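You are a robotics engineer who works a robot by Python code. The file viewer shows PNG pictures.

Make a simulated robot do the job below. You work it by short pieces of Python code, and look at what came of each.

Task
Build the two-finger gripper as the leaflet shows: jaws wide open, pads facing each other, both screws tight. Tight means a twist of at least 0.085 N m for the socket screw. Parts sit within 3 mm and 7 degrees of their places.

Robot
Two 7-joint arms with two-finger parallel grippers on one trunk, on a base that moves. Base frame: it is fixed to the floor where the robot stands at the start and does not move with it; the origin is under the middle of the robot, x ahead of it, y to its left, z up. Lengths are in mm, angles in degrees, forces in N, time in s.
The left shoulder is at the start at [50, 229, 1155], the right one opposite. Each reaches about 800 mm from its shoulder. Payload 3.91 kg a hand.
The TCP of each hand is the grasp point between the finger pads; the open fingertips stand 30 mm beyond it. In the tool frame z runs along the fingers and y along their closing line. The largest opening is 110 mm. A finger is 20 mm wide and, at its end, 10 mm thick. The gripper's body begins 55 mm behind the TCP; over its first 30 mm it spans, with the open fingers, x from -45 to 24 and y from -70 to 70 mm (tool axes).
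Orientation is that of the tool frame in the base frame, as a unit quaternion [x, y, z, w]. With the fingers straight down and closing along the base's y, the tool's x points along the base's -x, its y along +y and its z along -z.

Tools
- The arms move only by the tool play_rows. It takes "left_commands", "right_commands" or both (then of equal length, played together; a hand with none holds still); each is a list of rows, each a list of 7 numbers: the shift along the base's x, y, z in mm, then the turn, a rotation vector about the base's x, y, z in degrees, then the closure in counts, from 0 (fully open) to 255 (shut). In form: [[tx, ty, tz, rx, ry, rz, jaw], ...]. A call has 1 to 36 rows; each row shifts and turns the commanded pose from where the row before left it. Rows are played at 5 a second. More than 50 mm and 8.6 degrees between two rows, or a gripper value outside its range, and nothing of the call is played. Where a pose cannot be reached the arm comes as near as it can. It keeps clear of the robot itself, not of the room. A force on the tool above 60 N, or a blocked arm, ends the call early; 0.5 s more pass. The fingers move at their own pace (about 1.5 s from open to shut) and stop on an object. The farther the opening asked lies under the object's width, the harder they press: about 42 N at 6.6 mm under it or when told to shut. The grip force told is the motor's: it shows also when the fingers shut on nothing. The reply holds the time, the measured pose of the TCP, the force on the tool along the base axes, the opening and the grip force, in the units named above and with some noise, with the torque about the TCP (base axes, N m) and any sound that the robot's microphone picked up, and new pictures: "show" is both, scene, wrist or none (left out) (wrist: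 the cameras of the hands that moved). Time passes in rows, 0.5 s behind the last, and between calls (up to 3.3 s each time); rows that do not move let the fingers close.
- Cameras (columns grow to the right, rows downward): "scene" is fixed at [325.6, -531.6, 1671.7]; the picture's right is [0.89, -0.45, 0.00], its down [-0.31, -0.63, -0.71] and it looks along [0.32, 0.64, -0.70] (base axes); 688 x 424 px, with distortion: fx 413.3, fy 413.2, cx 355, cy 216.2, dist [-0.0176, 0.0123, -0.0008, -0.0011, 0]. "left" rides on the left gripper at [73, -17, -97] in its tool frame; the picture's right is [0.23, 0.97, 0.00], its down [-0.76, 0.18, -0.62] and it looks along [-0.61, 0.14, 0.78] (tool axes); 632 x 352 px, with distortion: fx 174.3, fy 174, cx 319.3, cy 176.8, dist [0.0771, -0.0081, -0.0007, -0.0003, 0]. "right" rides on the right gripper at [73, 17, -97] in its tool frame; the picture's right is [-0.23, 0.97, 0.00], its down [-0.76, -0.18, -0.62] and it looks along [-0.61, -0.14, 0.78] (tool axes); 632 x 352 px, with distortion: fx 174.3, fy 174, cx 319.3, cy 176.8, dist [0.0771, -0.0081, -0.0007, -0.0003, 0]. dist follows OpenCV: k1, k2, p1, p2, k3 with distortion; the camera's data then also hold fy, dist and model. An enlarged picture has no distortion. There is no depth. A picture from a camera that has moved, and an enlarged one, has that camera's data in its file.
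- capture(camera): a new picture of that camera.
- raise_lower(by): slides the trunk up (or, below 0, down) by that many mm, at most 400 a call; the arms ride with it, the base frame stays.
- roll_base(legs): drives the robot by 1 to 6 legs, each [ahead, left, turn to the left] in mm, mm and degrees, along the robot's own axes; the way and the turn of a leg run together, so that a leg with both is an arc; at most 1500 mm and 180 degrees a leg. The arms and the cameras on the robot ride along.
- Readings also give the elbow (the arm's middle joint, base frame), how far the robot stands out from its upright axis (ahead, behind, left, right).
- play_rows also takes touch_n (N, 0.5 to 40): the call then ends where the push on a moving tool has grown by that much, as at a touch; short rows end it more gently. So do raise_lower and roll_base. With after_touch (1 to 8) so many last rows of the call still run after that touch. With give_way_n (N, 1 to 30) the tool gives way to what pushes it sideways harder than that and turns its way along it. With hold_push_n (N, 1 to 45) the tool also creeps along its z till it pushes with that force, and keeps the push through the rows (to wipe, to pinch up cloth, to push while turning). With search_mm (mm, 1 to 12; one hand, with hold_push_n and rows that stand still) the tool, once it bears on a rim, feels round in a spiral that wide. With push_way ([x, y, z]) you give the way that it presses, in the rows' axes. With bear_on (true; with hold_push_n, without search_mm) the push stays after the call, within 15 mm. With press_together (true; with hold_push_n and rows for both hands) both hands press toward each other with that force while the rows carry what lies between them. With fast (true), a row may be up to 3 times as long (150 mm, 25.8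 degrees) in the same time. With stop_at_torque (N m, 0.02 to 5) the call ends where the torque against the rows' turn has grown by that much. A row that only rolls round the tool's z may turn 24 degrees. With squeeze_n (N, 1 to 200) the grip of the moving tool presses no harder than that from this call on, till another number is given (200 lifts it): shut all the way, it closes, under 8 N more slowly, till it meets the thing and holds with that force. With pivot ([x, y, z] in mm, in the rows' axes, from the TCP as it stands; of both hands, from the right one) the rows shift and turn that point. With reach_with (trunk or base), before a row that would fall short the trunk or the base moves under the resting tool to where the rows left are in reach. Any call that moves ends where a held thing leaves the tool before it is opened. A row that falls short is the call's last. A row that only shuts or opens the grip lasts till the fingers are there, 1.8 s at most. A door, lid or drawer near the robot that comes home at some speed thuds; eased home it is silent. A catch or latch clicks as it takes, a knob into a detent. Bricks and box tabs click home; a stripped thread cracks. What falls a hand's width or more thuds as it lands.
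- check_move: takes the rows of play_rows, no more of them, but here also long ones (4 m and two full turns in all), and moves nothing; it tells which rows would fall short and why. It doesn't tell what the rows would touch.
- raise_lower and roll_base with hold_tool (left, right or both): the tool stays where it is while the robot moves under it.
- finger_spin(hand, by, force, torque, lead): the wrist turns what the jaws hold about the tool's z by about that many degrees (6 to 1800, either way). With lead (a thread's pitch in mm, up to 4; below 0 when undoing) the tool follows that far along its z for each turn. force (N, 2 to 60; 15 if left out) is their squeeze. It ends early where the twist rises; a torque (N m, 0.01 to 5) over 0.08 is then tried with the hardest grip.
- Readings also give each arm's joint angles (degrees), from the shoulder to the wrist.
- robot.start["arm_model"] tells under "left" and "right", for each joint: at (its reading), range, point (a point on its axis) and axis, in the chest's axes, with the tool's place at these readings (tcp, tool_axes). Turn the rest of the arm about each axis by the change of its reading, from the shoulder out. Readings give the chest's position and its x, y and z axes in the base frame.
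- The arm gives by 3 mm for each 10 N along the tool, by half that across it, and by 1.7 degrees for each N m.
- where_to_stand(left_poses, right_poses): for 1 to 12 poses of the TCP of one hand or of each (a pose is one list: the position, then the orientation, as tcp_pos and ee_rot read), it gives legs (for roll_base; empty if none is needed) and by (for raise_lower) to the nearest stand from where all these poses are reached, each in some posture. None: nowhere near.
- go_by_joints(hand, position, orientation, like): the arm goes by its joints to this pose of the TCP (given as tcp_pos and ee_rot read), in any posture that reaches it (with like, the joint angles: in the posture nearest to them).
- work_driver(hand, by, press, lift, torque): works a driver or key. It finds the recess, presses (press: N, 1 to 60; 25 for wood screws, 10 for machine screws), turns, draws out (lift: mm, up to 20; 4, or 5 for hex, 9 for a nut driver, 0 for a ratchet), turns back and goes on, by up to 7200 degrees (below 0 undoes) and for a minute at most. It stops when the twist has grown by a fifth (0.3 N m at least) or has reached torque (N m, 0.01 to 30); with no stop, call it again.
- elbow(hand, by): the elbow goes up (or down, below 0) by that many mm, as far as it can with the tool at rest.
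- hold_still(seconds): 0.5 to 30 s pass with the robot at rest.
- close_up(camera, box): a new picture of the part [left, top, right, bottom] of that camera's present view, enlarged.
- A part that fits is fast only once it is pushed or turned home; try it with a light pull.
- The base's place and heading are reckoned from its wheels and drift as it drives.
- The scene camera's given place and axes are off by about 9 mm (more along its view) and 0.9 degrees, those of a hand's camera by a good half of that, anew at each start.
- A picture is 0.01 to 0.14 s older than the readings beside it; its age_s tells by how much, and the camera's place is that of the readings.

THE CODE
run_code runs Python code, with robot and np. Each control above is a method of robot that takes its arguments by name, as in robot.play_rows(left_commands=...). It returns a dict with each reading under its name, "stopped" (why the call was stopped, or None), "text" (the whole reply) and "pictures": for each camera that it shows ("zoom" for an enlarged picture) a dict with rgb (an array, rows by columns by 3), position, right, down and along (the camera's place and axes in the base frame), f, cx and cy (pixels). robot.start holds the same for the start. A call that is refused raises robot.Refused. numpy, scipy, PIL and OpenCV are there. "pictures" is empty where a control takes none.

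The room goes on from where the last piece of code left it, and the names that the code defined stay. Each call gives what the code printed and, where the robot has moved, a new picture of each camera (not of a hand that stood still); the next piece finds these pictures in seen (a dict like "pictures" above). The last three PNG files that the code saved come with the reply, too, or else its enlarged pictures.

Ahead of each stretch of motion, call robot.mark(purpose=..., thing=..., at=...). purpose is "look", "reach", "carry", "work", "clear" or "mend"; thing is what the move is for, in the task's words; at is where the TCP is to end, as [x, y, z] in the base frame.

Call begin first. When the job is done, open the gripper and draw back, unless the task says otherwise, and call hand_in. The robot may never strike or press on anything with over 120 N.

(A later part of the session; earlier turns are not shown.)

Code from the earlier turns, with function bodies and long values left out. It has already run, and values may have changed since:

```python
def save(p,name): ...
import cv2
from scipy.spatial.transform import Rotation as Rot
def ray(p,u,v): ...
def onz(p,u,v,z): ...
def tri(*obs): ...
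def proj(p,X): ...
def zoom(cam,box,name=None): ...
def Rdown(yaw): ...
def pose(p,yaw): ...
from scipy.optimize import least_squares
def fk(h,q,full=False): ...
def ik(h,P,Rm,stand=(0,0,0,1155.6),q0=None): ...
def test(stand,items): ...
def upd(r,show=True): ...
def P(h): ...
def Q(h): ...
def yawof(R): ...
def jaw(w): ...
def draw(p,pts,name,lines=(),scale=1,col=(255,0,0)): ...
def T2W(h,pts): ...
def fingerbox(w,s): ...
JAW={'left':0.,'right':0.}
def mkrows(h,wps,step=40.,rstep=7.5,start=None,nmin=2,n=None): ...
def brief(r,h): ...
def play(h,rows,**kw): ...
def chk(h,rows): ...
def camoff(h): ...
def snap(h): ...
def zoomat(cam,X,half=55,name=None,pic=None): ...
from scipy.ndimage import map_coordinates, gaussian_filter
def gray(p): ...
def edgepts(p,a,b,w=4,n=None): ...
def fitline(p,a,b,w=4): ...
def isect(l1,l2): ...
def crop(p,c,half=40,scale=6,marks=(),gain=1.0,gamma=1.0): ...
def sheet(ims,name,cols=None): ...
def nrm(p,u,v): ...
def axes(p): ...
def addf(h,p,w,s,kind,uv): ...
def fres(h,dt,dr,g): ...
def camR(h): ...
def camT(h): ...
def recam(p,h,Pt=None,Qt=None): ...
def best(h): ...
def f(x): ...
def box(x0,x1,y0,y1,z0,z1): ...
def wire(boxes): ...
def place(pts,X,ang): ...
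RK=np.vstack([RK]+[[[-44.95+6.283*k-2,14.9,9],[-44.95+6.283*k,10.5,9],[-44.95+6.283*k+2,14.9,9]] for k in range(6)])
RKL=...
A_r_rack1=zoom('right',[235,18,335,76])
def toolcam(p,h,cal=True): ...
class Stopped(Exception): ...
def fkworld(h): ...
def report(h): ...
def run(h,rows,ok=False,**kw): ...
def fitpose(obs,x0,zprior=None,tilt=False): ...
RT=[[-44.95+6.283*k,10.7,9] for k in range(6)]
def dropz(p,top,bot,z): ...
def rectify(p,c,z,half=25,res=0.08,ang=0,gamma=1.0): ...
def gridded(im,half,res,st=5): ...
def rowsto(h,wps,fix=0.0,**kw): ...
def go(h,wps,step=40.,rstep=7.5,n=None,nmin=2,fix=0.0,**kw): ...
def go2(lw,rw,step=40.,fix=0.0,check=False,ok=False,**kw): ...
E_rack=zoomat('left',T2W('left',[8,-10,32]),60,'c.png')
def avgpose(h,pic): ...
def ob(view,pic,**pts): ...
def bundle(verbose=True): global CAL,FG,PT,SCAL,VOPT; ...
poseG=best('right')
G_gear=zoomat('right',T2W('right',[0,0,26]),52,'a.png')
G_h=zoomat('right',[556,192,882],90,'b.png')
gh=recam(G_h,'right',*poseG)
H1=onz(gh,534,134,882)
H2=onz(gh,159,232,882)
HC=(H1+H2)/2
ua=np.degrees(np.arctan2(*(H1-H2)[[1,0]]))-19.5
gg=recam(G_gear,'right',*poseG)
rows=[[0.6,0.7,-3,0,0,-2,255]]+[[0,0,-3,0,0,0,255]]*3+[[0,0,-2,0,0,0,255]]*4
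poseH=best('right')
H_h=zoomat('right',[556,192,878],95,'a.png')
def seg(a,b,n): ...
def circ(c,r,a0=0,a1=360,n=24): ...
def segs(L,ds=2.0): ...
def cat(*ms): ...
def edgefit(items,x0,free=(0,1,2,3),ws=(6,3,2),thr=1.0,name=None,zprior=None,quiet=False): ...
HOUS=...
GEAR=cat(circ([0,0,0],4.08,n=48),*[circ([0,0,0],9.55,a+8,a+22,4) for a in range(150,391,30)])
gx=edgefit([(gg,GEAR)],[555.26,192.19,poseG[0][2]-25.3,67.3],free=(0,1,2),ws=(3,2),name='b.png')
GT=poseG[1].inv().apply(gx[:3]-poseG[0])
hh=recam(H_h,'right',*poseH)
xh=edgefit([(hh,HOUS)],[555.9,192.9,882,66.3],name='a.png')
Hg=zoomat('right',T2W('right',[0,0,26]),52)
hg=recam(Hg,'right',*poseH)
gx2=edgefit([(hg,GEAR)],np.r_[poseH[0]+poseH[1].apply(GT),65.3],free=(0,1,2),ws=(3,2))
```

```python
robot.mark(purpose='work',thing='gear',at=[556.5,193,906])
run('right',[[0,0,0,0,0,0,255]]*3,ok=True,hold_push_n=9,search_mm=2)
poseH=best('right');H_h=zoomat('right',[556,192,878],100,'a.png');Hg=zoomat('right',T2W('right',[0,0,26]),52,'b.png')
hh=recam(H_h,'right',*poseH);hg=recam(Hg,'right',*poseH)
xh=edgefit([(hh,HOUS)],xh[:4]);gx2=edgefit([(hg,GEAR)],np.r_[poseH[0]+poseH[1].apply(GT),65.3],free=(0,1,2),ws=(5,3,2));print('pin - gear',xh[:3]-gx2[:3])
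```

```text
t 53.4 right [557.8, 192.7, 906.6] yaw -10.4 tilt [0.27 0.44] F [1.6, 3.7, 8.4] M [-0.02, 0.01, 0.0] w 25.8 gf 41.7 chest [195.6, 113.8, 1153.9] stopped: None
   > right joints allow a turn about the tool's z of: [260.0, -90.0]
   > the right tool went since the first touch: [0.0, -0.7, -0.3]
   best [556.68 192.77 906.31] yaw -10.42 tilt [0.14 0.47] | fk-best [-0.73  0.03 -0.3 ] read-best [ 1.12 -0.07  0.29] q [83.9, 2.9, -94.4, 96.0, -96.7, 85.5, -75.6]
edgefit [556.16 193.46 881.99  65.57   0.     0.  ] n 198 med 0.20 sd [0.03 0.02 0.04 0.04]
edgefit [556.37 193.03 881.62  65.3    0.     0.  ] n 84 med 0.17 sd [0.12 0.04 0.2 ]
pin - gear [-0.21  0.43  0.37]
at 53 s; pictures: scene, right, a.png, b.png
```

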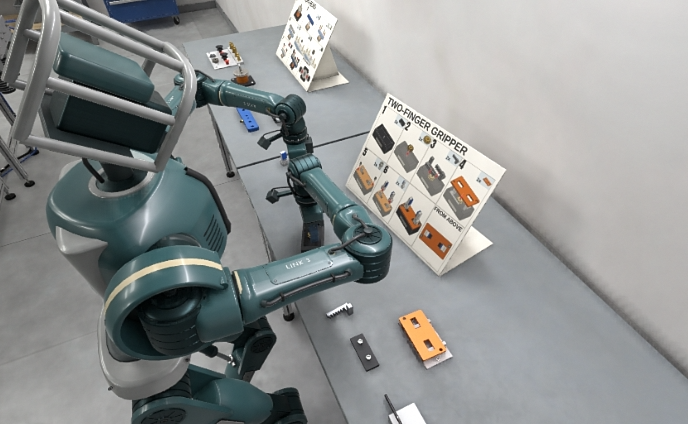

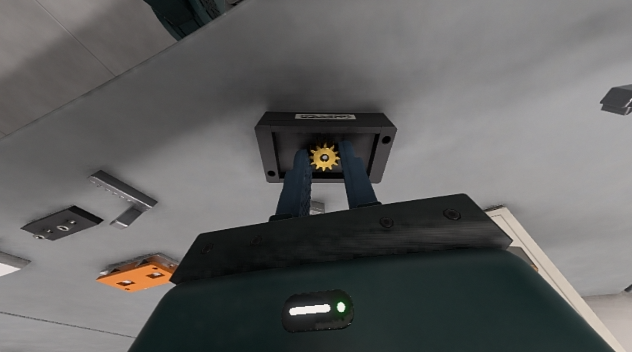

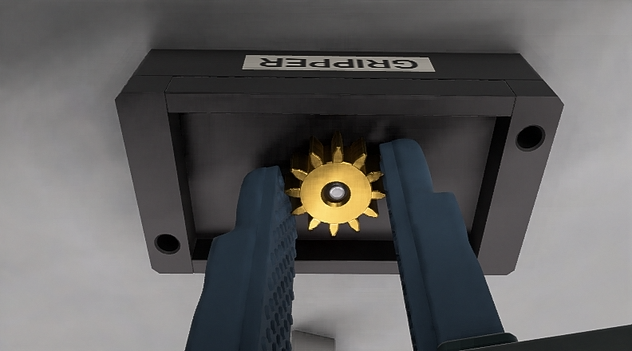

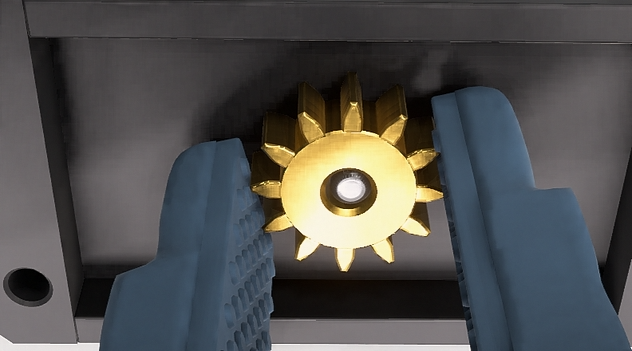

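```python
HX=xh[:4].copy()
# held rack in a virtual upright tool frame: TCP at the origin, yaw 0
er=recam(E_rack,'left',[0,0,0],0)
sheet([gridded(rectify(er,[0,0],-31.6,(56,30),.08,ang=90,gamma=.8),(56,30),.08)],'a.png')
ar1=recam(A_r_rack1,'right',*VOPT['AR'])
x=fitpose([(ar1,[[-49.6,22.4,9.6],[5.8,22.4,9.6]]+[[a,b,9.6] for a,b,_ in RT],[(275,38),(363,270),(243,77),(254,105),(264,133),(275,159.5),(285.5,186),(296,212)])],[548,-45,850,0],zprior=(850,.1))
R1X=x.copy()
draw(ar1,place(RK,x[:3]+[0,0,.6],x[3]),'b.png',RKL,2)
```

```text
fit [548.92 -45.76 850.     6.68] rms 0.57 sd [0.1  0.21 0.1  0.36]
at 53 s; pictures: a.png, b.png
```

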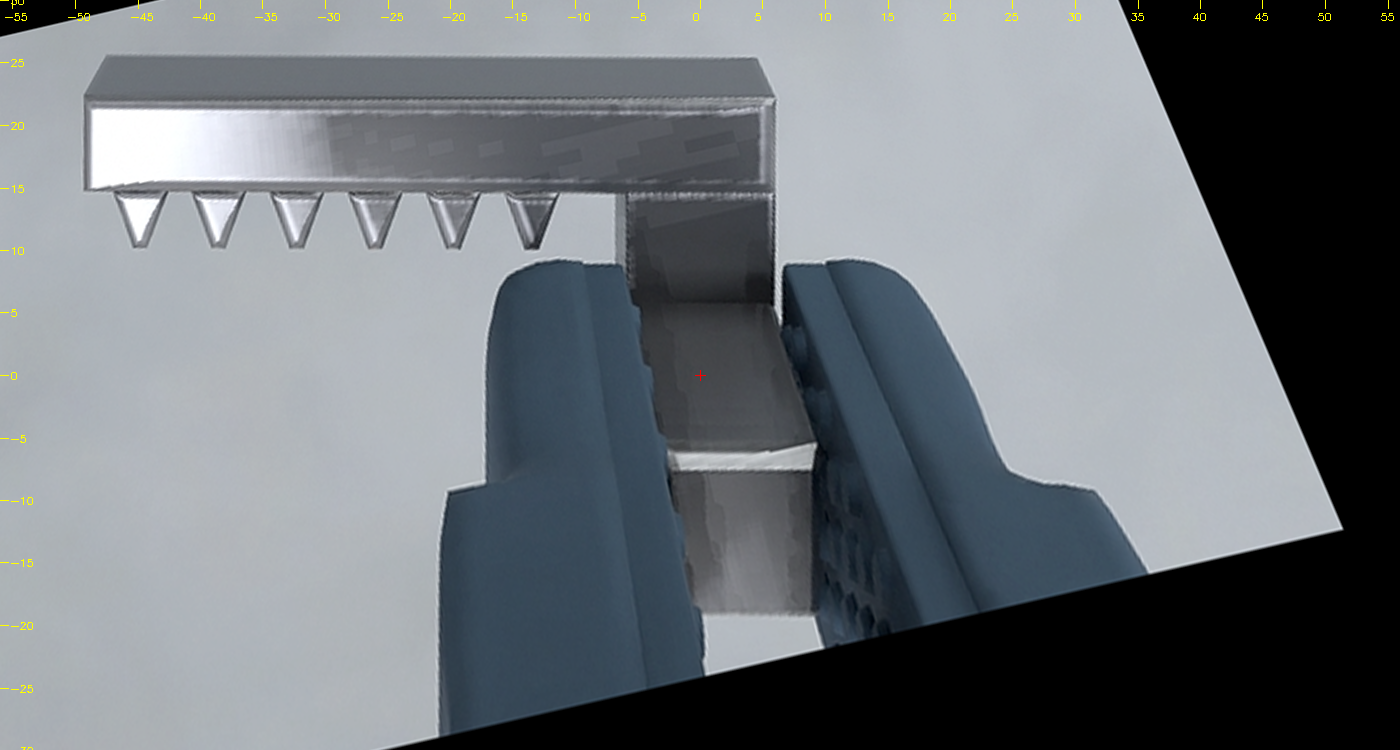

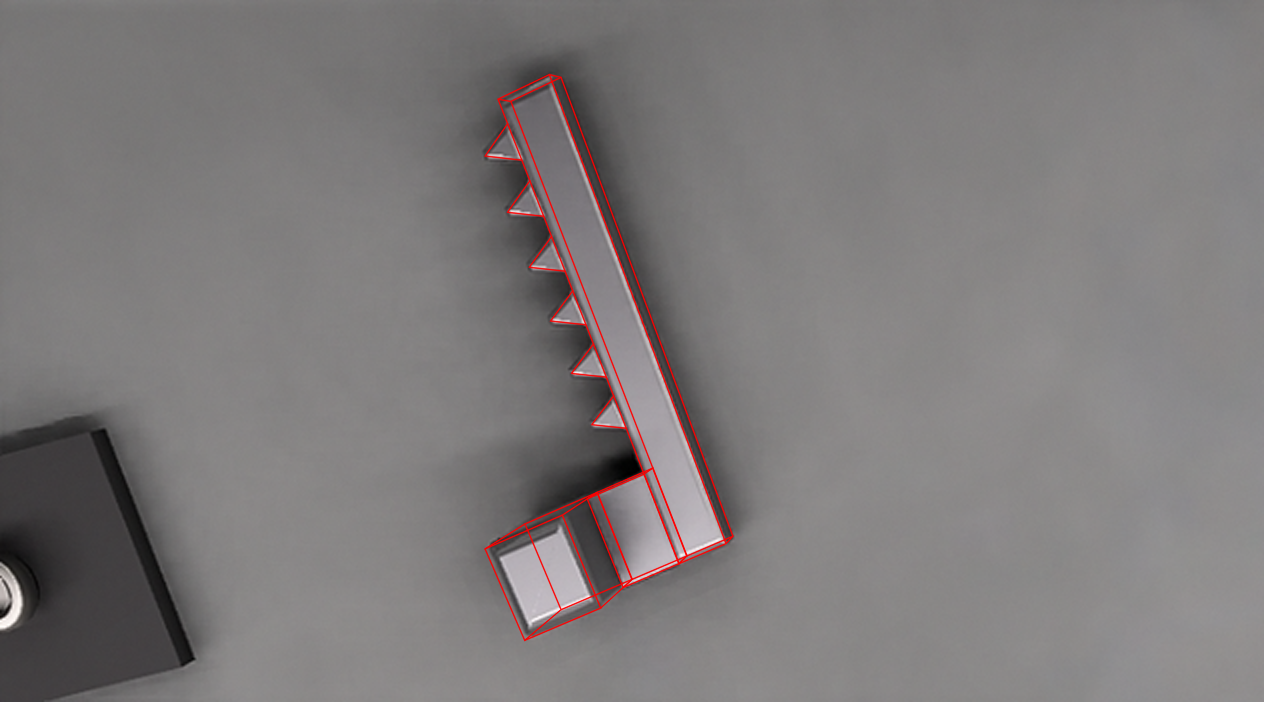

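```python
def HP(u,v,z,H=None):
    H=HX if H is None else H
    p=place(np.array([[u,v,0.]]),[H[0],H[1],0],H[3])[0];p[2]=z;return p
robot.mark(purpose='clear',thing='gear',at=[556.5,170,950])
run('right',[[0,0,1.5,0,0,0,jaw(33)],[0,0,0.5,0,0,0,jaw(33)],[0,0,6,0,0,0,jaw(33)],[0,0,14,0,0,0,jaw(33)],[0,-8,16,0,0,0,jaw(33)]])
robot.mark(purpose='carry',thing='second rack',at=HP(35,0,913).tolist())
go2([([592,345,948],-18,0),(HP(35,-.15,932),HX[3]-90,0)],[([552,60,955],-2,30),([549,-45.8,928],6.7,28)],step=30)
poseI_L=best('left');poseI_R=best('right')
I_h=zoomat('left',HP(0,0,882),90,'a.png');I_rack=zoomat('left',T2W('left',[8,-20,32]),55,'b.png');I_r1=zoomat('right',[535,-42,860],55,'c.png')
```

```text
t 54.8 right [556.1, 182.1, 941.5] yaw -10.0 tilt [0. 0.] F [0.1, 0.4, 0.5] M [0.0, 0.0, -0.01] w 33.3 gf 0.1 chest [195.7, 113.7, 1153.9] stopped: None
   > right joints allow a turn about the tool's z of: [250.0, -90.0]
   best [556.16 181.87 941.61] yaw -10.07 tilt [-0.06  0.01] | fk-best [-0.23 -0.13 -0.2 ] read-best [-0.06  0.23 -0.11] q [87.2, 4.8, -91.3, 98.5, -92.9, 88.9, -75.7]
10 rows every row is in reach
t 57.2 left [573.3, 224.9, 930.4] yaw -24.4 tilt [-0.25 -0.06] F [-1.0, 0.9, -0.7] M [0.02, -0.02, 0.0] w 10.9 gf 41.6 chest [195.7, 113.6, 1154.3] stopped: None
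   > left joints allow a turn about the tool's z of: [40.0, -300.0]
   > right joints allow a turn about the tool's z of: [280.0, -60.0]
   best [572.57 225.02 930.64] yaw -24.37 tilt [-0.17 -0.06] | fk-best [-0.39 -0.14 -0.11] read-best [ 0.73 -0.12 -0.24] q [82.5, 37.3, -88.2, 117.6, -96.4, 90.3, -124.6]
t 57.2 right [549.5, -43.7, 931.4] yaw 6.7 tilt [0.11 0.12] F [-0.7, -0.8, -0.6] M [0.0, -0.03, -0.01] w 28.3 gf 0.1 chest [195.7, 113.6, 1154.3] stopped: None
   > left joints allow a turn about the tool's z of: [40.0, -300.0]
   > right joints allow a turn about the tool's z of: [280.0, -60.0]
   best [548.42 -44.07 930.64] yaw 6.76 tilt [-0.01  0.16] | fk-best [-0.92 -0.05 -0.09] read-best [1.08 0.37 0.76] q [85.4, 48.9, -92.0, 126.6, -95.6, 87.3, -108.5]
at 57 s; pictures: scene, right, left, a.png, b.png, c.png
```

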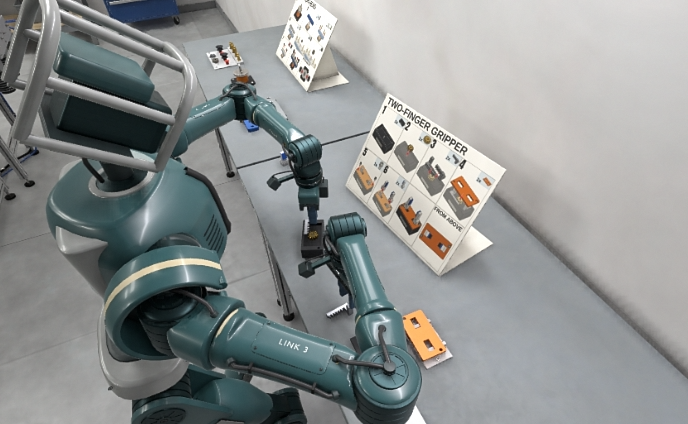

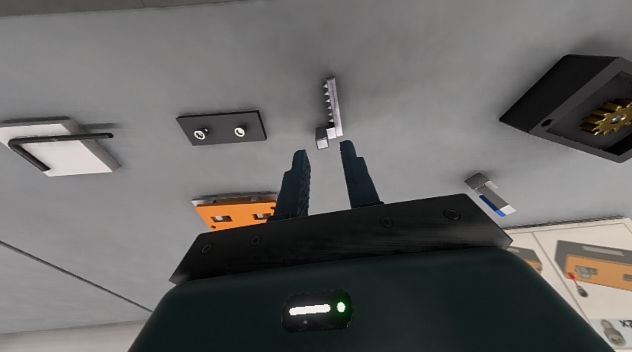

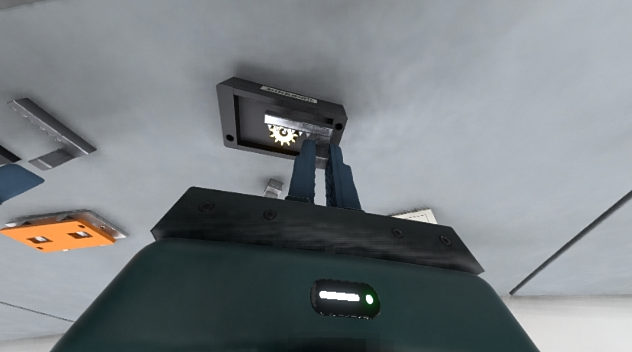

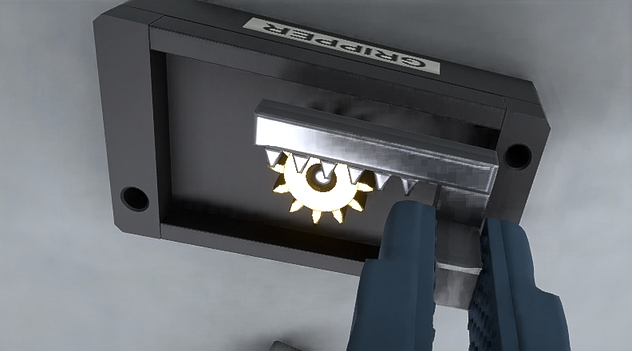

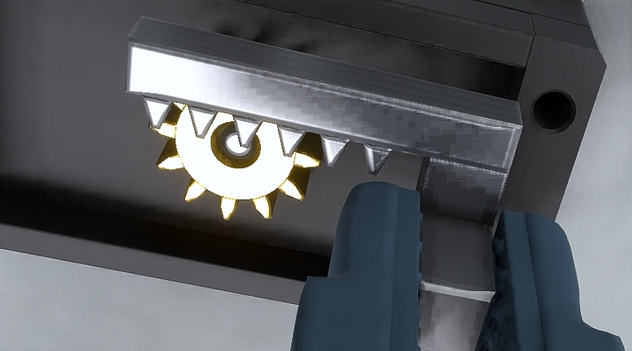

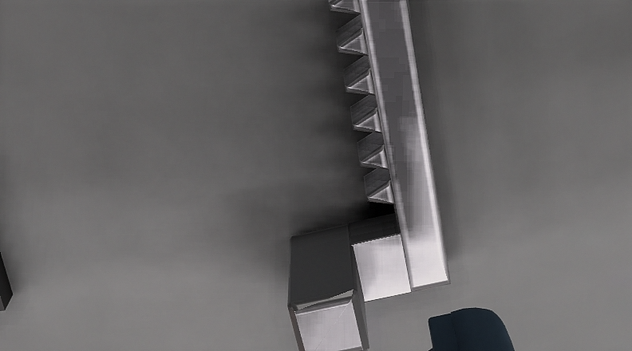

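```python
def rackmodel(top=9.6):
    L=[([-48,22.3,0],[4,22.3,0]),([-49.3,15.5,top],[-49.3,21.5,top]),([6,8,top],[6,21.5,top])]
    for k in range(6):
        c=-44.9+6.286*k;L+=[([c-1.85,14.2,top],[c-.7,10.8,top]),([c+1.85,14.2,top],[c+.7,10.8,top])]
    return segs(L,1.0)
RACK=rackmodel()
xr=edgefit([(er,RACK)],[0,0,-41.2,90],ws=(3,2),name='c.png',zprior=(-41.2,.1))
ih=recam(I_h,'left',*poseI_L);ir=recam(I_rack,'left',*poseI_L)
HOUS_L=cat(segs([([-54,-25,0],[-54,25,0]),([54,0,0],[54,25,0]),([-51,-27.9,0],[15,-27.9,0]),([-41.9,-21,0],[-41.9,21,0]),([-40,-22.7,0],[15,-22.7,0]),([-40,22.7,0],[40,22.7,0])]),circ([47.9,17,-.55],3.0),circ([-47.9,-17,-.55],3.0))
xh=edgefit([(ih,HOUS_L)],HX,ws=(8,4,2),name='a.png')
def rack_in_house(pose,xr,H):
    R=pose[1]*Rdown(0).inv();p=pose[0]+R.apply(xr[:3]);d=R.apply([np.cos(np.radians(xr[3])),np.sin(np.radians(xr[3])),0])
    l=Rot.from_euler('z',-H[3],degrees=True).apply(p-H[:3]);a=(np.degrees(np.arctan2(d[1],d[0]))-H[3]+180)%360-180
    print('rack in housing: u %.2f v %.2f z %.2f ang %.2f slope %.2f'%(*l,a,np.degrees(d[2])));return l,a
xr2=edgefit([(recam(I_rack,'left',[0,0,0],0),RACK)],xr[:4],ws=(3,2),zprior=(-41.2,.1))
rack_in_house(poseI_L,xr,xh)
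sheet([gridded(rectify(ir,xh,xh[2]-.4,18,.05,ang=xh[3]),18,.05,2)],'b.png')
```

```text
edgefit [  0.41  -0.06 -41.2   89.77   0.     0.  ] n 108 med 0.08 sd [0.03 0.02 0.05 0.04]
edgefit [556.1  193.85 882.5   65.8    0.     0.  ] n 197 med 0.22 sd [0.03 0.03 0.06 0.04]
edgefit [  0.31  -0.07 -41.21  90.03   0.     0.  ] n 95 med 0.32 sd [0.03 0.03 0.05 0.06]
rack in housing: u 35.03 v -2.55 z 6.94 ang -0.39 slope -0.13
at 57 s; pictures: c.png, a.png, b.png
```

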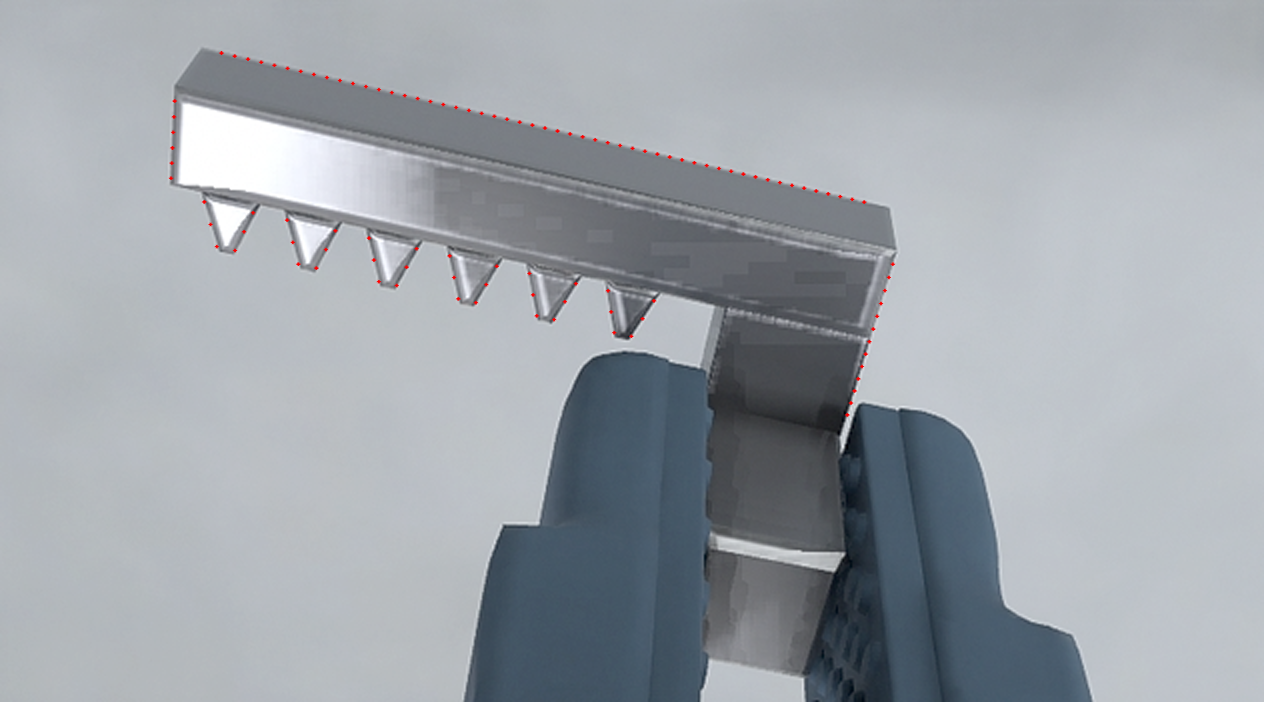

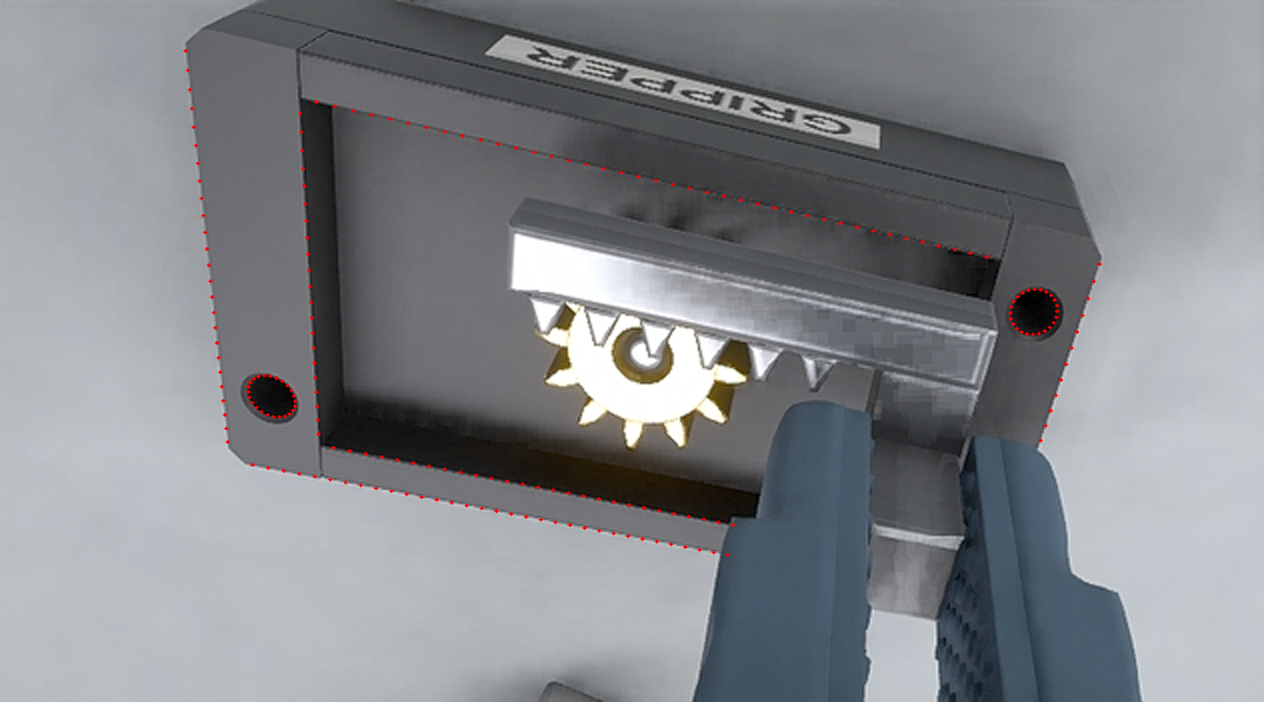

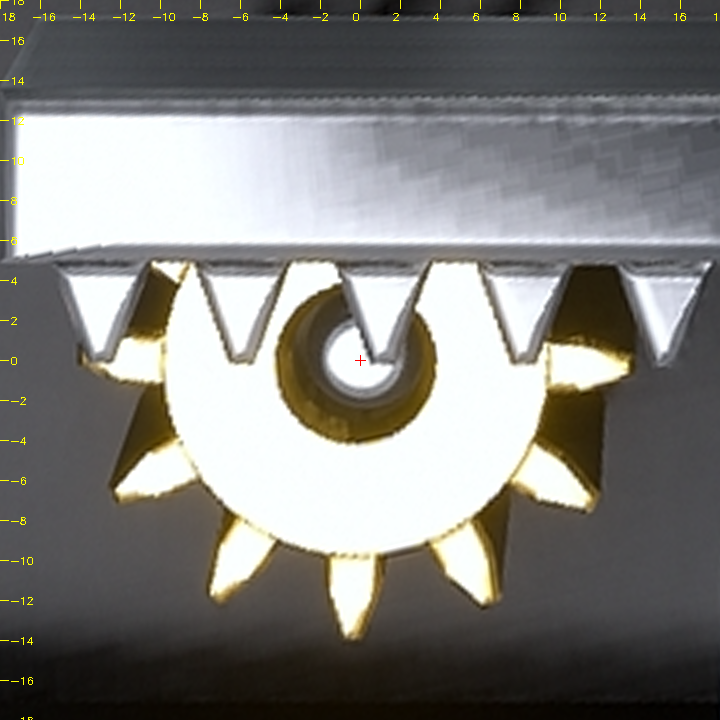

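```python
XR_L=xr.copy()
def hvec(du,dv,dz,H=None):
    H=HX if H is None else H
    return Rot.from_euler('z',H[3],degrees=True).apply([du,dv,dz])
d=hvec(0.1,2.4,-4.5)
run('left',[[*(d*.6),0,0,.3,255],[*(d*.4),0,0,0,255]])
def seeL():
    global poseL,xh,picL
    poseL=best('left');picL=recam(zoomat('left',HP(0,0,882),92),'left',*poseL)
    xh=edgefit([(picL,HOUS_L)],xh[:4],ws=(8,4,2),name='a.png');return rack_in_house(poseL,XR_L,xh)
l,a=seeL()
```

```text
t 57.9 left [569.5, 225.8, 925.5] yaw -24.4 tilt [-0.25 -0.06] F [-0.5, 0.7, -0.6] M [0.0, -0.02, -0.03] w 10.9 gf 41.7 chest [195.7, 113.6, 1154.3] stopped: None
   > left joints allow a turn about the tool's z of: [40.0, -300.0]
   best [569.32 226.06 926.55] yaw -24.40 tilt [-0.18 -0.06] | fk-best [-0.45  0.23 -0.06] read-best [ 0.18 -0.26 -1.05] q [82.0, 37.7, -88.5, 118.3, -97.0, 90.0, -124.3]
edgefit [555.89 193.35 882.55  65.69   0.     0.  ] n 196 med 0.22 sd [0.03 0.03 0.06 0.04]
rack in housing: u 35.20 v 0.92 z 2.81 ang -0.31 slope -0.13
at 58 s; pictures: scene, left, a.png
```

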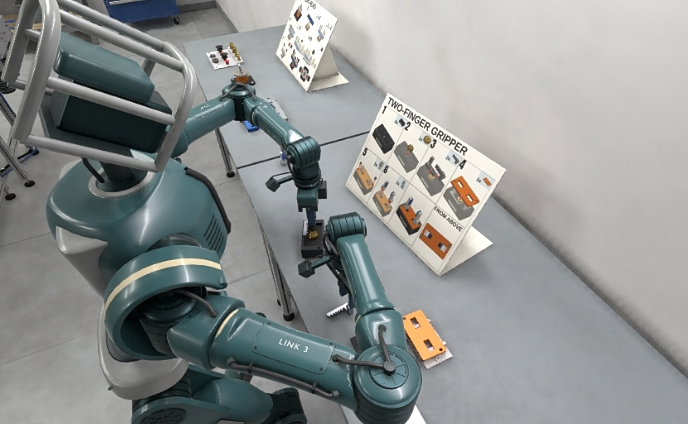

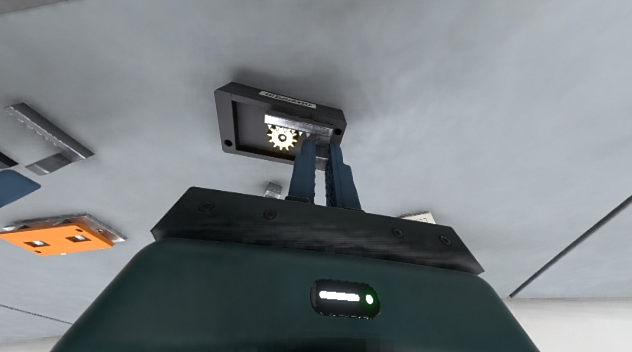

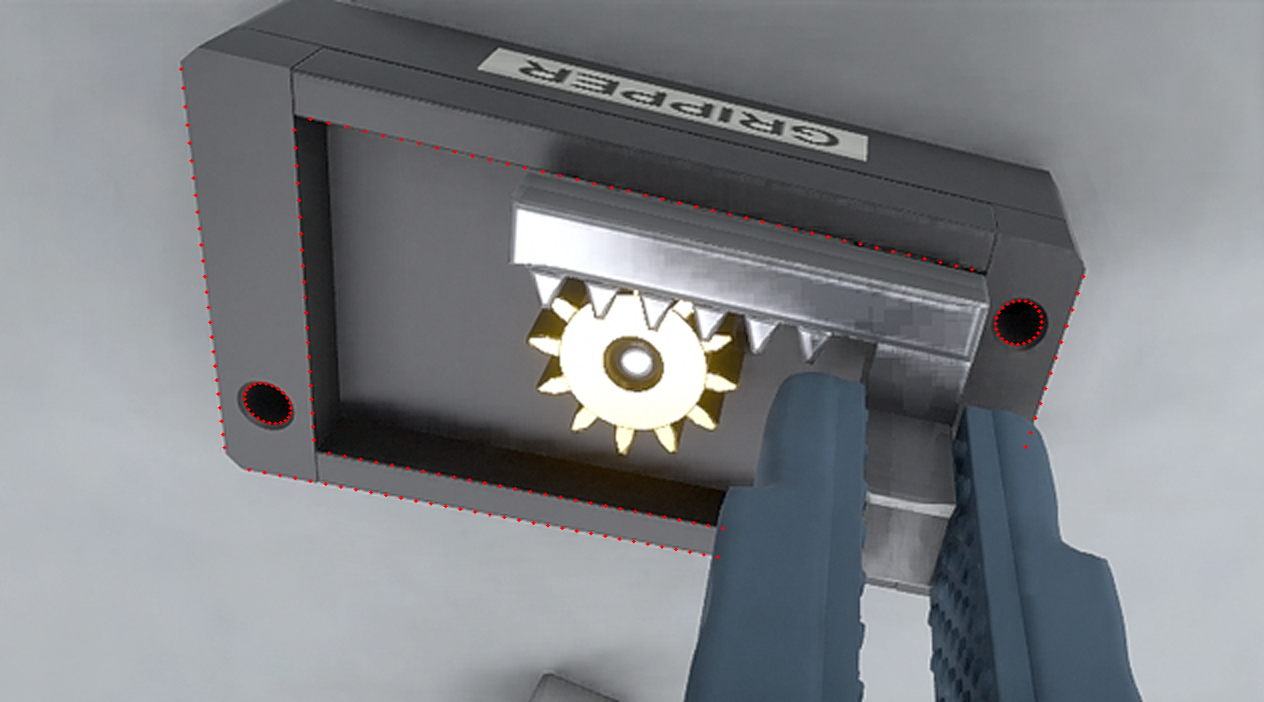

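```python
d=hvec(0,-1.1,-1.6)
run('left',[[*d,0,0,.3,255]])
l,a=seeL()
```

```text
t 58.4 left [572.8, 226.2, 925.2] yaw -23.9 tilt [-0.14 -0.09] F [-0.1, -0.4, -0.6] M [0.03, -0.02, 0.01] w 10.9 gf 42.4 chest [195.8, 113.5, 1154.3] stopped: None
   > left joints allow a turn about the tool's z of: [40.0, -300.0]
   best [571.87 226.16 925.24] yaw -23.90 tilt [-0.11 -0.07] | fk-best [-0.6   0.06 -0.13] read-best [ 0.93  0.04 -0.04] q [81.9, 37.6, -88.6, 117.8, -97.2, 89.8, -124.2]
edgefit [556.05 193.73 882.61  65.79   0.     0.  ] n 200 med 0.30 sd [0.04 0.04 0.07 0.04]
rack in housing: u 35.93 v -1.49 z 1.44 ang 0.08 slope -0.11
at 58 s; pictures: scene, a.png
```

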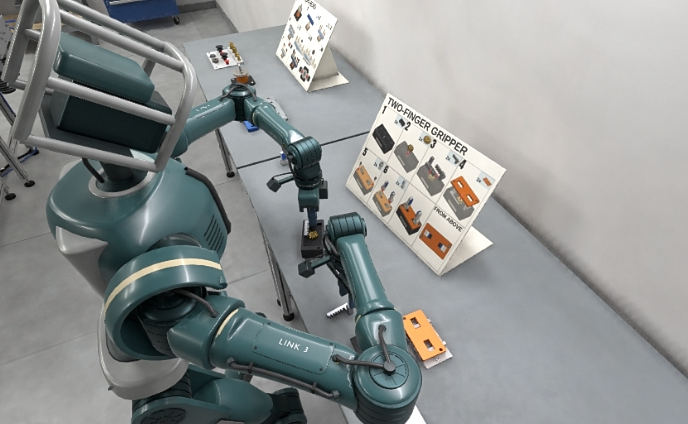

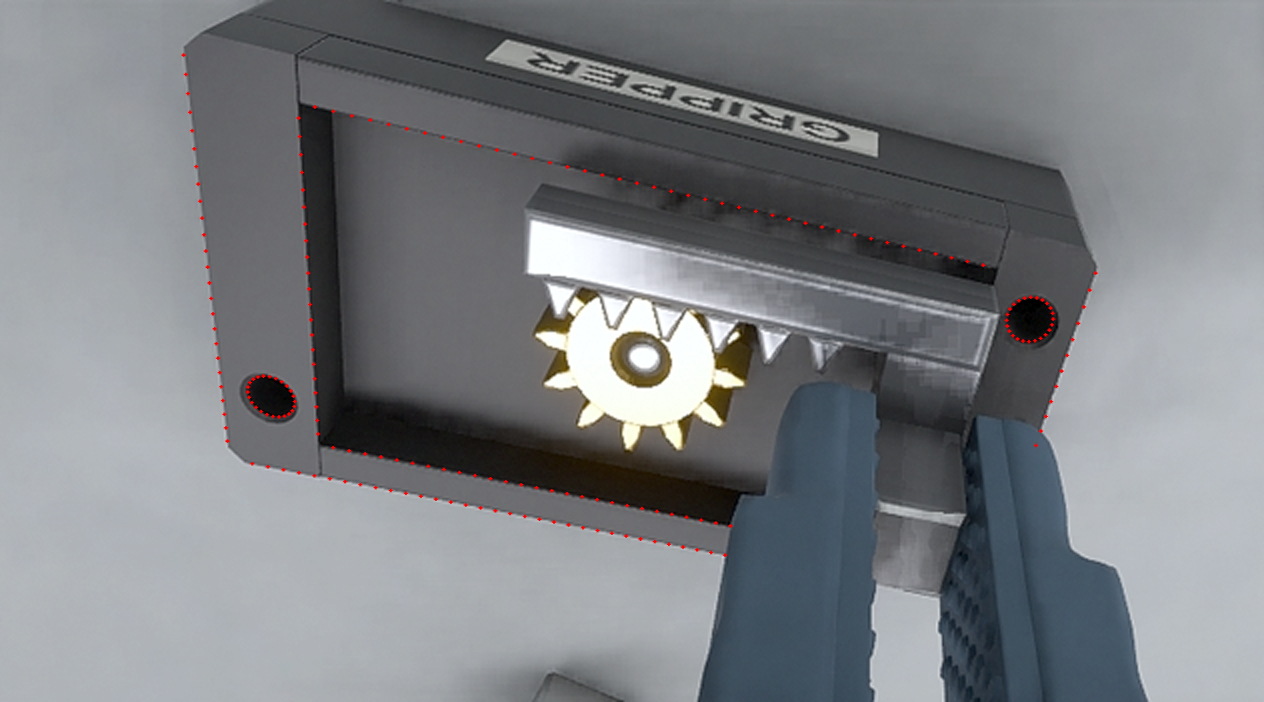

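```python
d=hvec(-0.3,0.3,-0.7)
run('left',[[*d,0,0,0,255]])
l,a=seeL()
```

```text
t 58.8 left [570.7, 226.4, 925.3] yaw -23.9 tilt [-0.14 -0.09] F [0.6, 0.7, -1.2] M [0.03, -0.04, -0.02] w 10.9 gf 41.8 chest [195.7, 113.5, 1154.3] stopped: None
   > left joints allow a turn about the tool's z of: [40.0, -300.0]
   best [570.47 226.09 925.1 ] yaw -23.82 tilt [-0.1  -0.09] | fk-best [-0.28 -0.15 -0.43] read-best [0.23 0.31 0.2 ] q [81.8, 37.6, -88.6, 118.0, -97.3, 89.8, -123.9]
edgefit [555.92 193.91 882.71  65.82   0.     0.  ] n 196 med 0.21 sd [0.03 0.03 0.06 0.04]
rack in housing: u 35.17 v -0.46 z 1.19 ang 0.14 slope -0.12
at 59 s; pictures: scene, a.png
```

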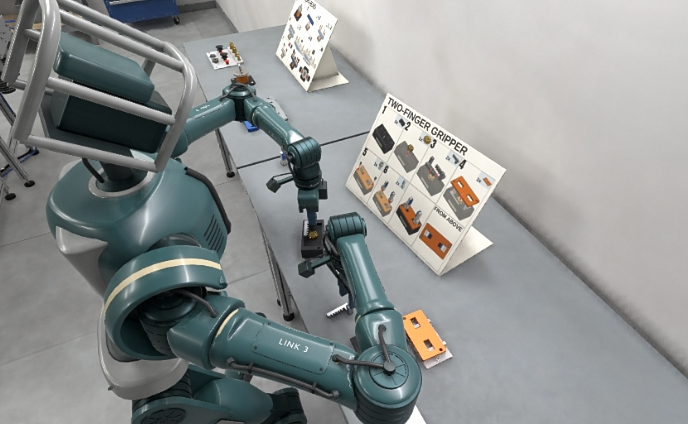

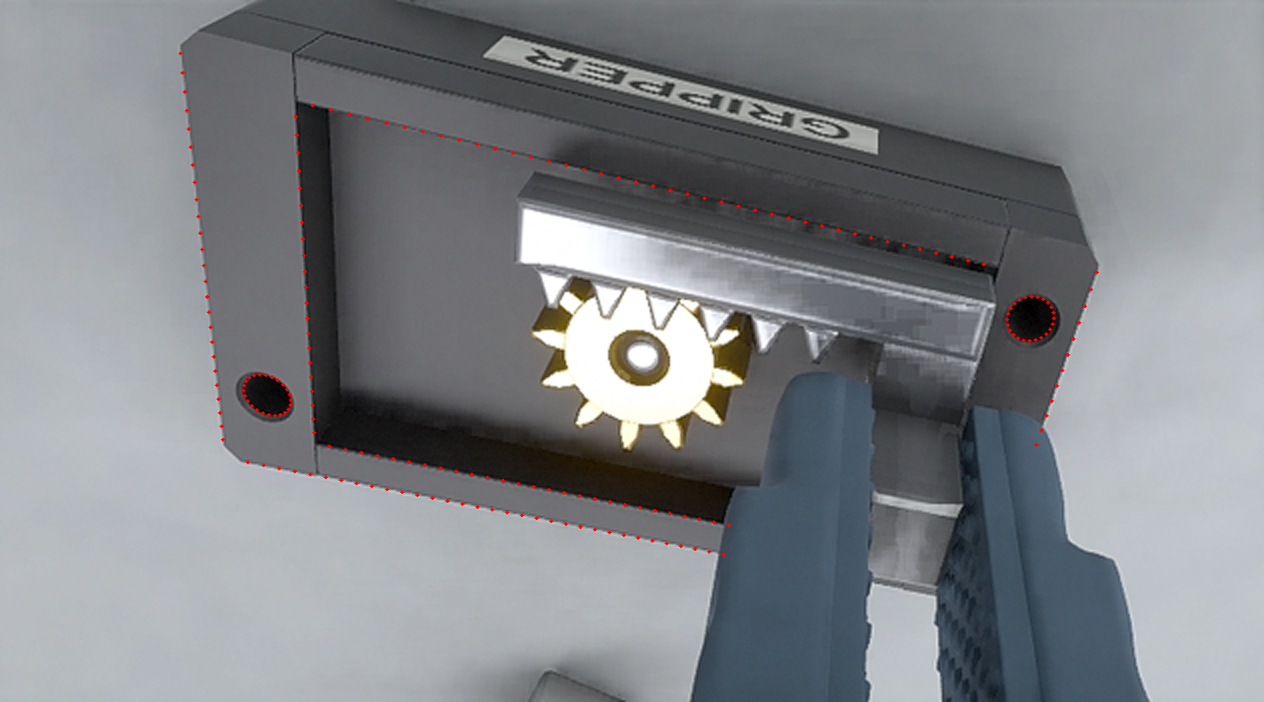

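```python
d=hvec(0,0.15,-1.5)
run('left',[[*d,0,0,0,255]]+[[0,0,-1.6,0,0,0,255]]*7,ok=True,touch_n=6)
l,a=seeL()
J=zoomat('left',HP(10,8,882),55,'b.png')
```

```text
t 60.3 left [569.9, 225.5, 922.6] yaw -23.9 tilt [-0.14 -0.09] F [0.1, 0.0, 0.0] M [-0.01, -0.03, -0.02] w 10.9 gf 42.4 chest [195.8, 113.6, 1154.3] stopped: stopped in row 5 (left hand): the force on the tool changed by as much as was asked; the commanded pose now lies on the row's line, as far along as the tool got
   > left joints allow a turn about the tool's z of: [50.0, -300.0]
   > stopped in row 5 (left hand): the force on the tool changed by as much as was asked; the commanded pose now lies on the row's line, as far along as the tool got
   best [569.61 225.66 923.14] yaw -23.87 tilt [-0.08 -0.07] | fk-best [-0.16 -0.42 -0.01] read-best [ 0.29 -0.16 -0.54] q [81.6, 37.5, -88.7, 118.1, -97.6, 89.7, -123.7]
edgefit [555.36 194.4  882.93  66.24   0.     0.  ] n 194 med 0.28 sd [0.04 0.04 0.06 0.04]
rack in housing: u 34.23 v -0.83 z -0.98 ang -0.33 slope -0.10
at 60 s; pictures: scene, a.png, b.png
```

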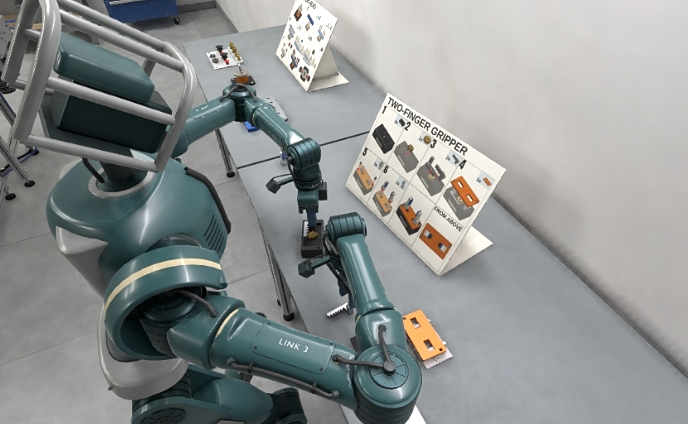

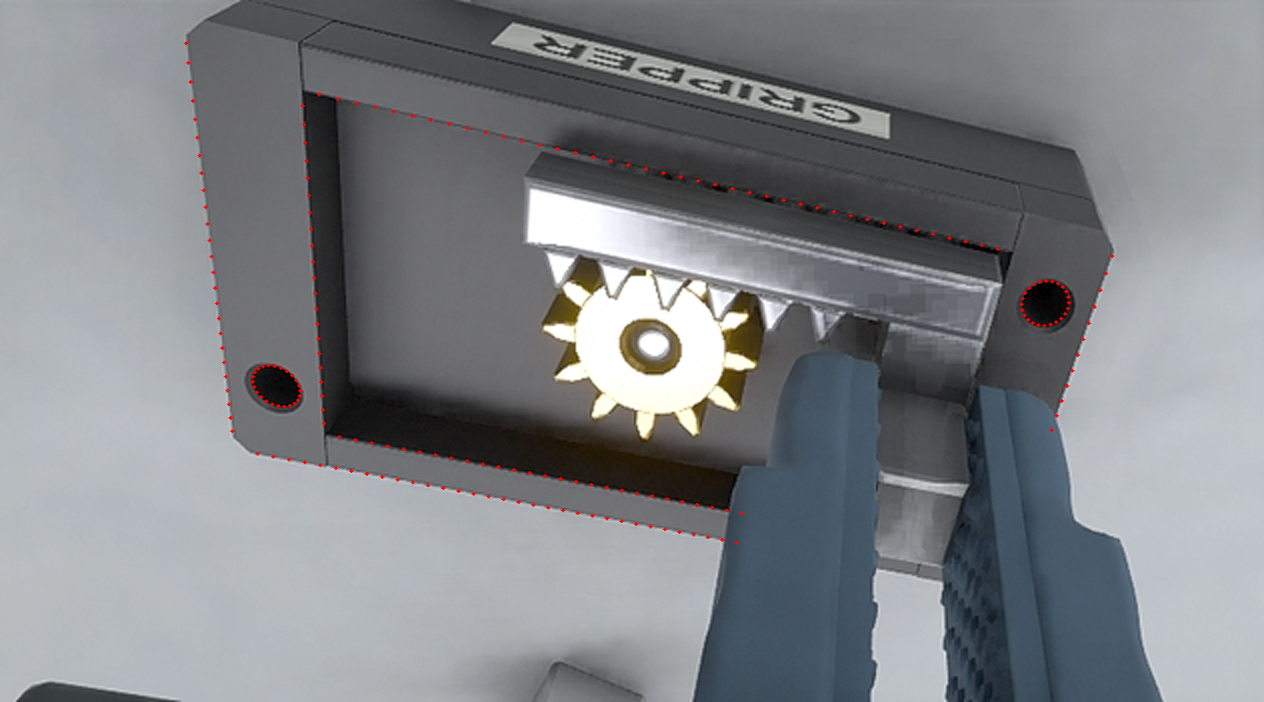

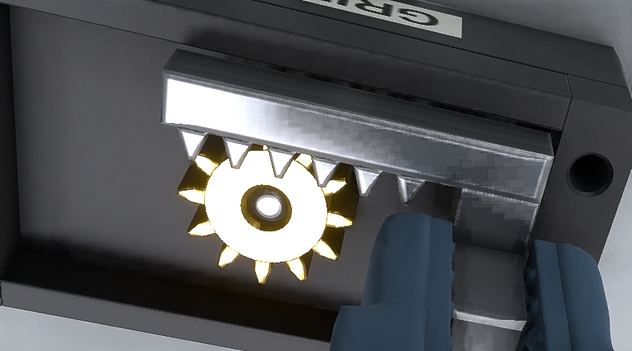

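```python
HX=xh[:4].copy()
d=hvec(0.5,0.4,-0.8)
run('left',[[*d,0,0,.2,255]]+[[0,0,-1.4,0,0,0,255]]*7,ok=True,touch_n=6)
l,a=seeL()
J=zoomat('left',HP(10,8,882),55,'b.png')
```

```text
t 62.8 left [568.6, 227.0, 913.7] yaw -23.9 tilt [-0.14 -0.09] F [0.1, -0.5, -0.1] M [0.02, 0.0, 0.0] w 10.9 gf 42.5 chest [195.6, 113.5, 1154.3] stopped: stopped in row 8 (left hand): the force on the tool changed by as much as was asked; the commanded pose now lies on the row's line, as far along as the tool got
   > left joints allow a turn about the tool's z of: [50.0, -300.0]
   > stopped in row 8 (left hand): the force on the tool changed by as much as was asked; the commanded pose now lies on the row's line, as far along as the tool got
   best [568.91 227.28 913.61] yaw -23.87 tilt [-0.12 -0.01] | fk-best [-0.    0.12 -0.37] read-best [-0.31 -0.28  0.09] q [80.6, 37.8, -89.5, 118.0, -98.9, 88.9, -124.0]
edgefit [554.75 194.37 882.59  66.14   0.     0.  ] n 195 med 0.26 sd [0.03 0.03 0.05 0.04]
rack in housing: u 35.73 v 0.03 z -10.17 ang -0.23 slope -0.05
at 63 s; pictures: scene, left, a.png, b.png
```

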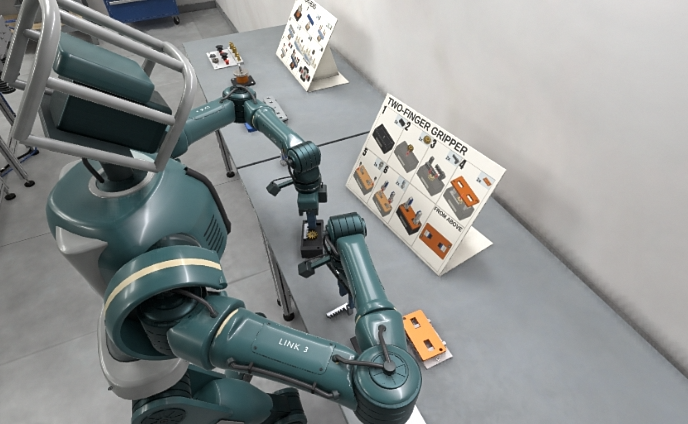

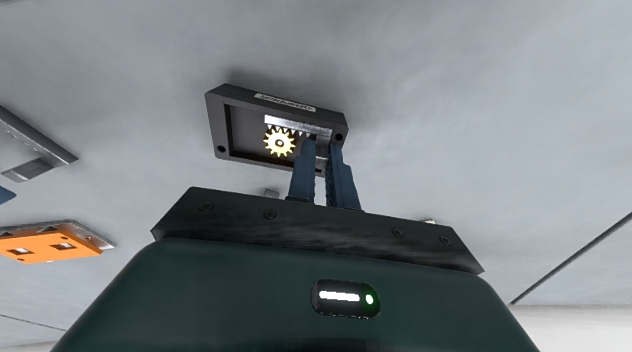

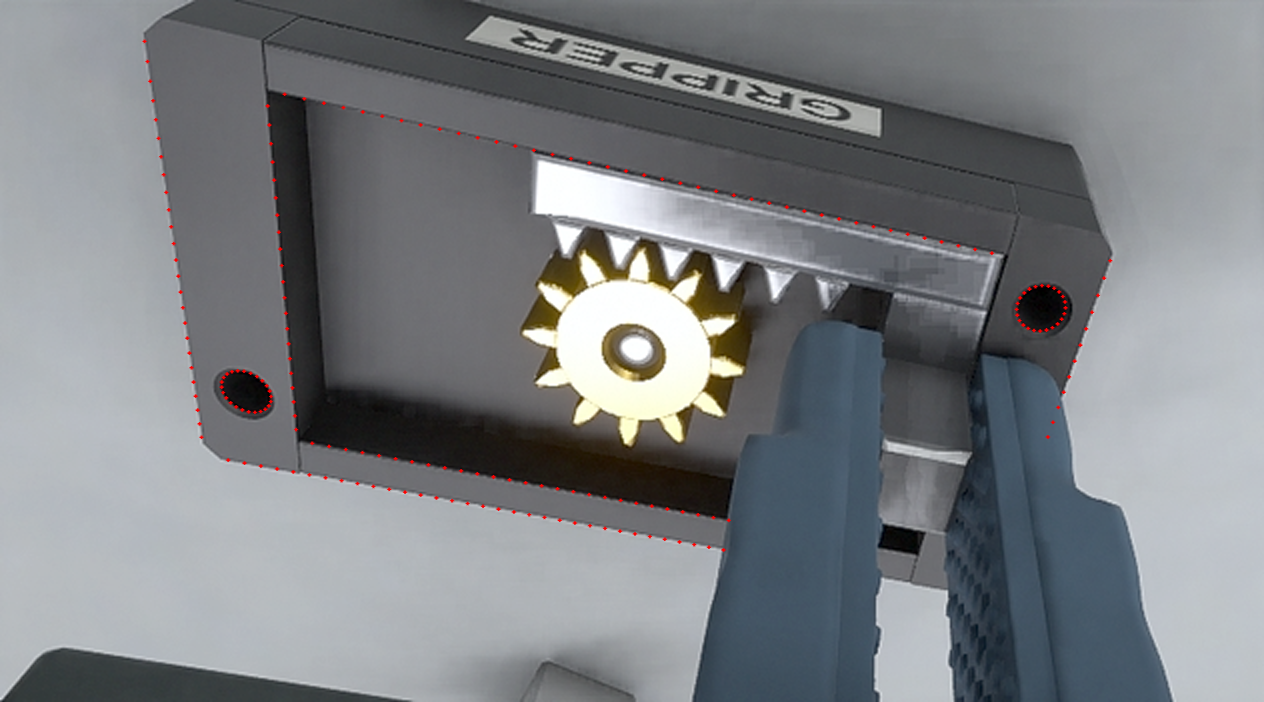

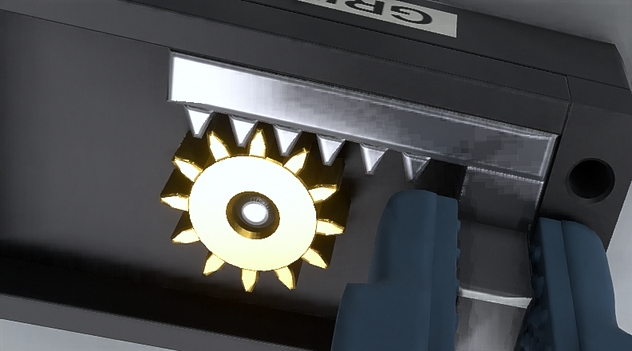

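```python
HX=xh[:4].copy()
robot.mark(purpose='clear',thing='second rack',at=[590,375,950])
run('left',[[0,0,0.3,0,0,0,jaw(20)],[0,0,0.5,0,0,0,jaw(20)]]+mkrows('left',[([569.2,227.6,940],None,20),([575,270,955],-20,24),([590,375,950],-15,30)],start=([568.9,227.3,914.4],Rdown(-23.87)),step=32) if JAW.update(left=jaw(20)) is None else None)
poseJ_R=best('right');J_r1=zoomat('right',[530,-42,860],75,'a.png');j1=recam(J_r1,'right',*poseJ_R)
RK,RKL=wire([(-49.3,6,14.8,22.3,0,9.6),(-6,6,6,14.8,0,9.6),(-6,6,-6,6,0,28)])
n=len(RK);RK=np.vstack([RK]+[[[-44.9+6.286*k-2.05,14.8,9.6],[-44.9+6.286*k,10.25,9.6],[-44.9+6.286*k+2.05,14.8,9.6]] for k in range(6)])
for k in range(6): RKL+=[(n+3*k,n+3*k+1),(n+3*k+1,n+3*k+2)]
draw(j1,place(RK,R1X[:3],R1X[3]),'b.png',RKL,2)
J_screws=zoomat('right',[534,-148,862],55);J_key=zoomat('right',[540,-300,862],70)
```

```text
t 65.4 left [590.7, 374.9, 949.6] yaw -15.1 tilt [ 0.11 -0.02] F [-0.1, -0.9, -0.3] M [-0.03, 0.02, 0.0] w 30.2 gf 0.1 chest [195.7, 113.5, 1154.3] stopped: None
   > left joints allow a turn about the tool's z of: [30.0, -310.0]
   best [590.38 375.77 950.59] yaw -15.06 tilt [ 0.11 -0.04] | fk-best [-0.48 -0.01  0.17] read-best [ 0.32 -0.87 -0.99] q [82.5, 62.7, -83.8, 118.4, -93.3, 91.1, -140.0]
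at 65 s; pictures: scene, left, a.png, b.png
```

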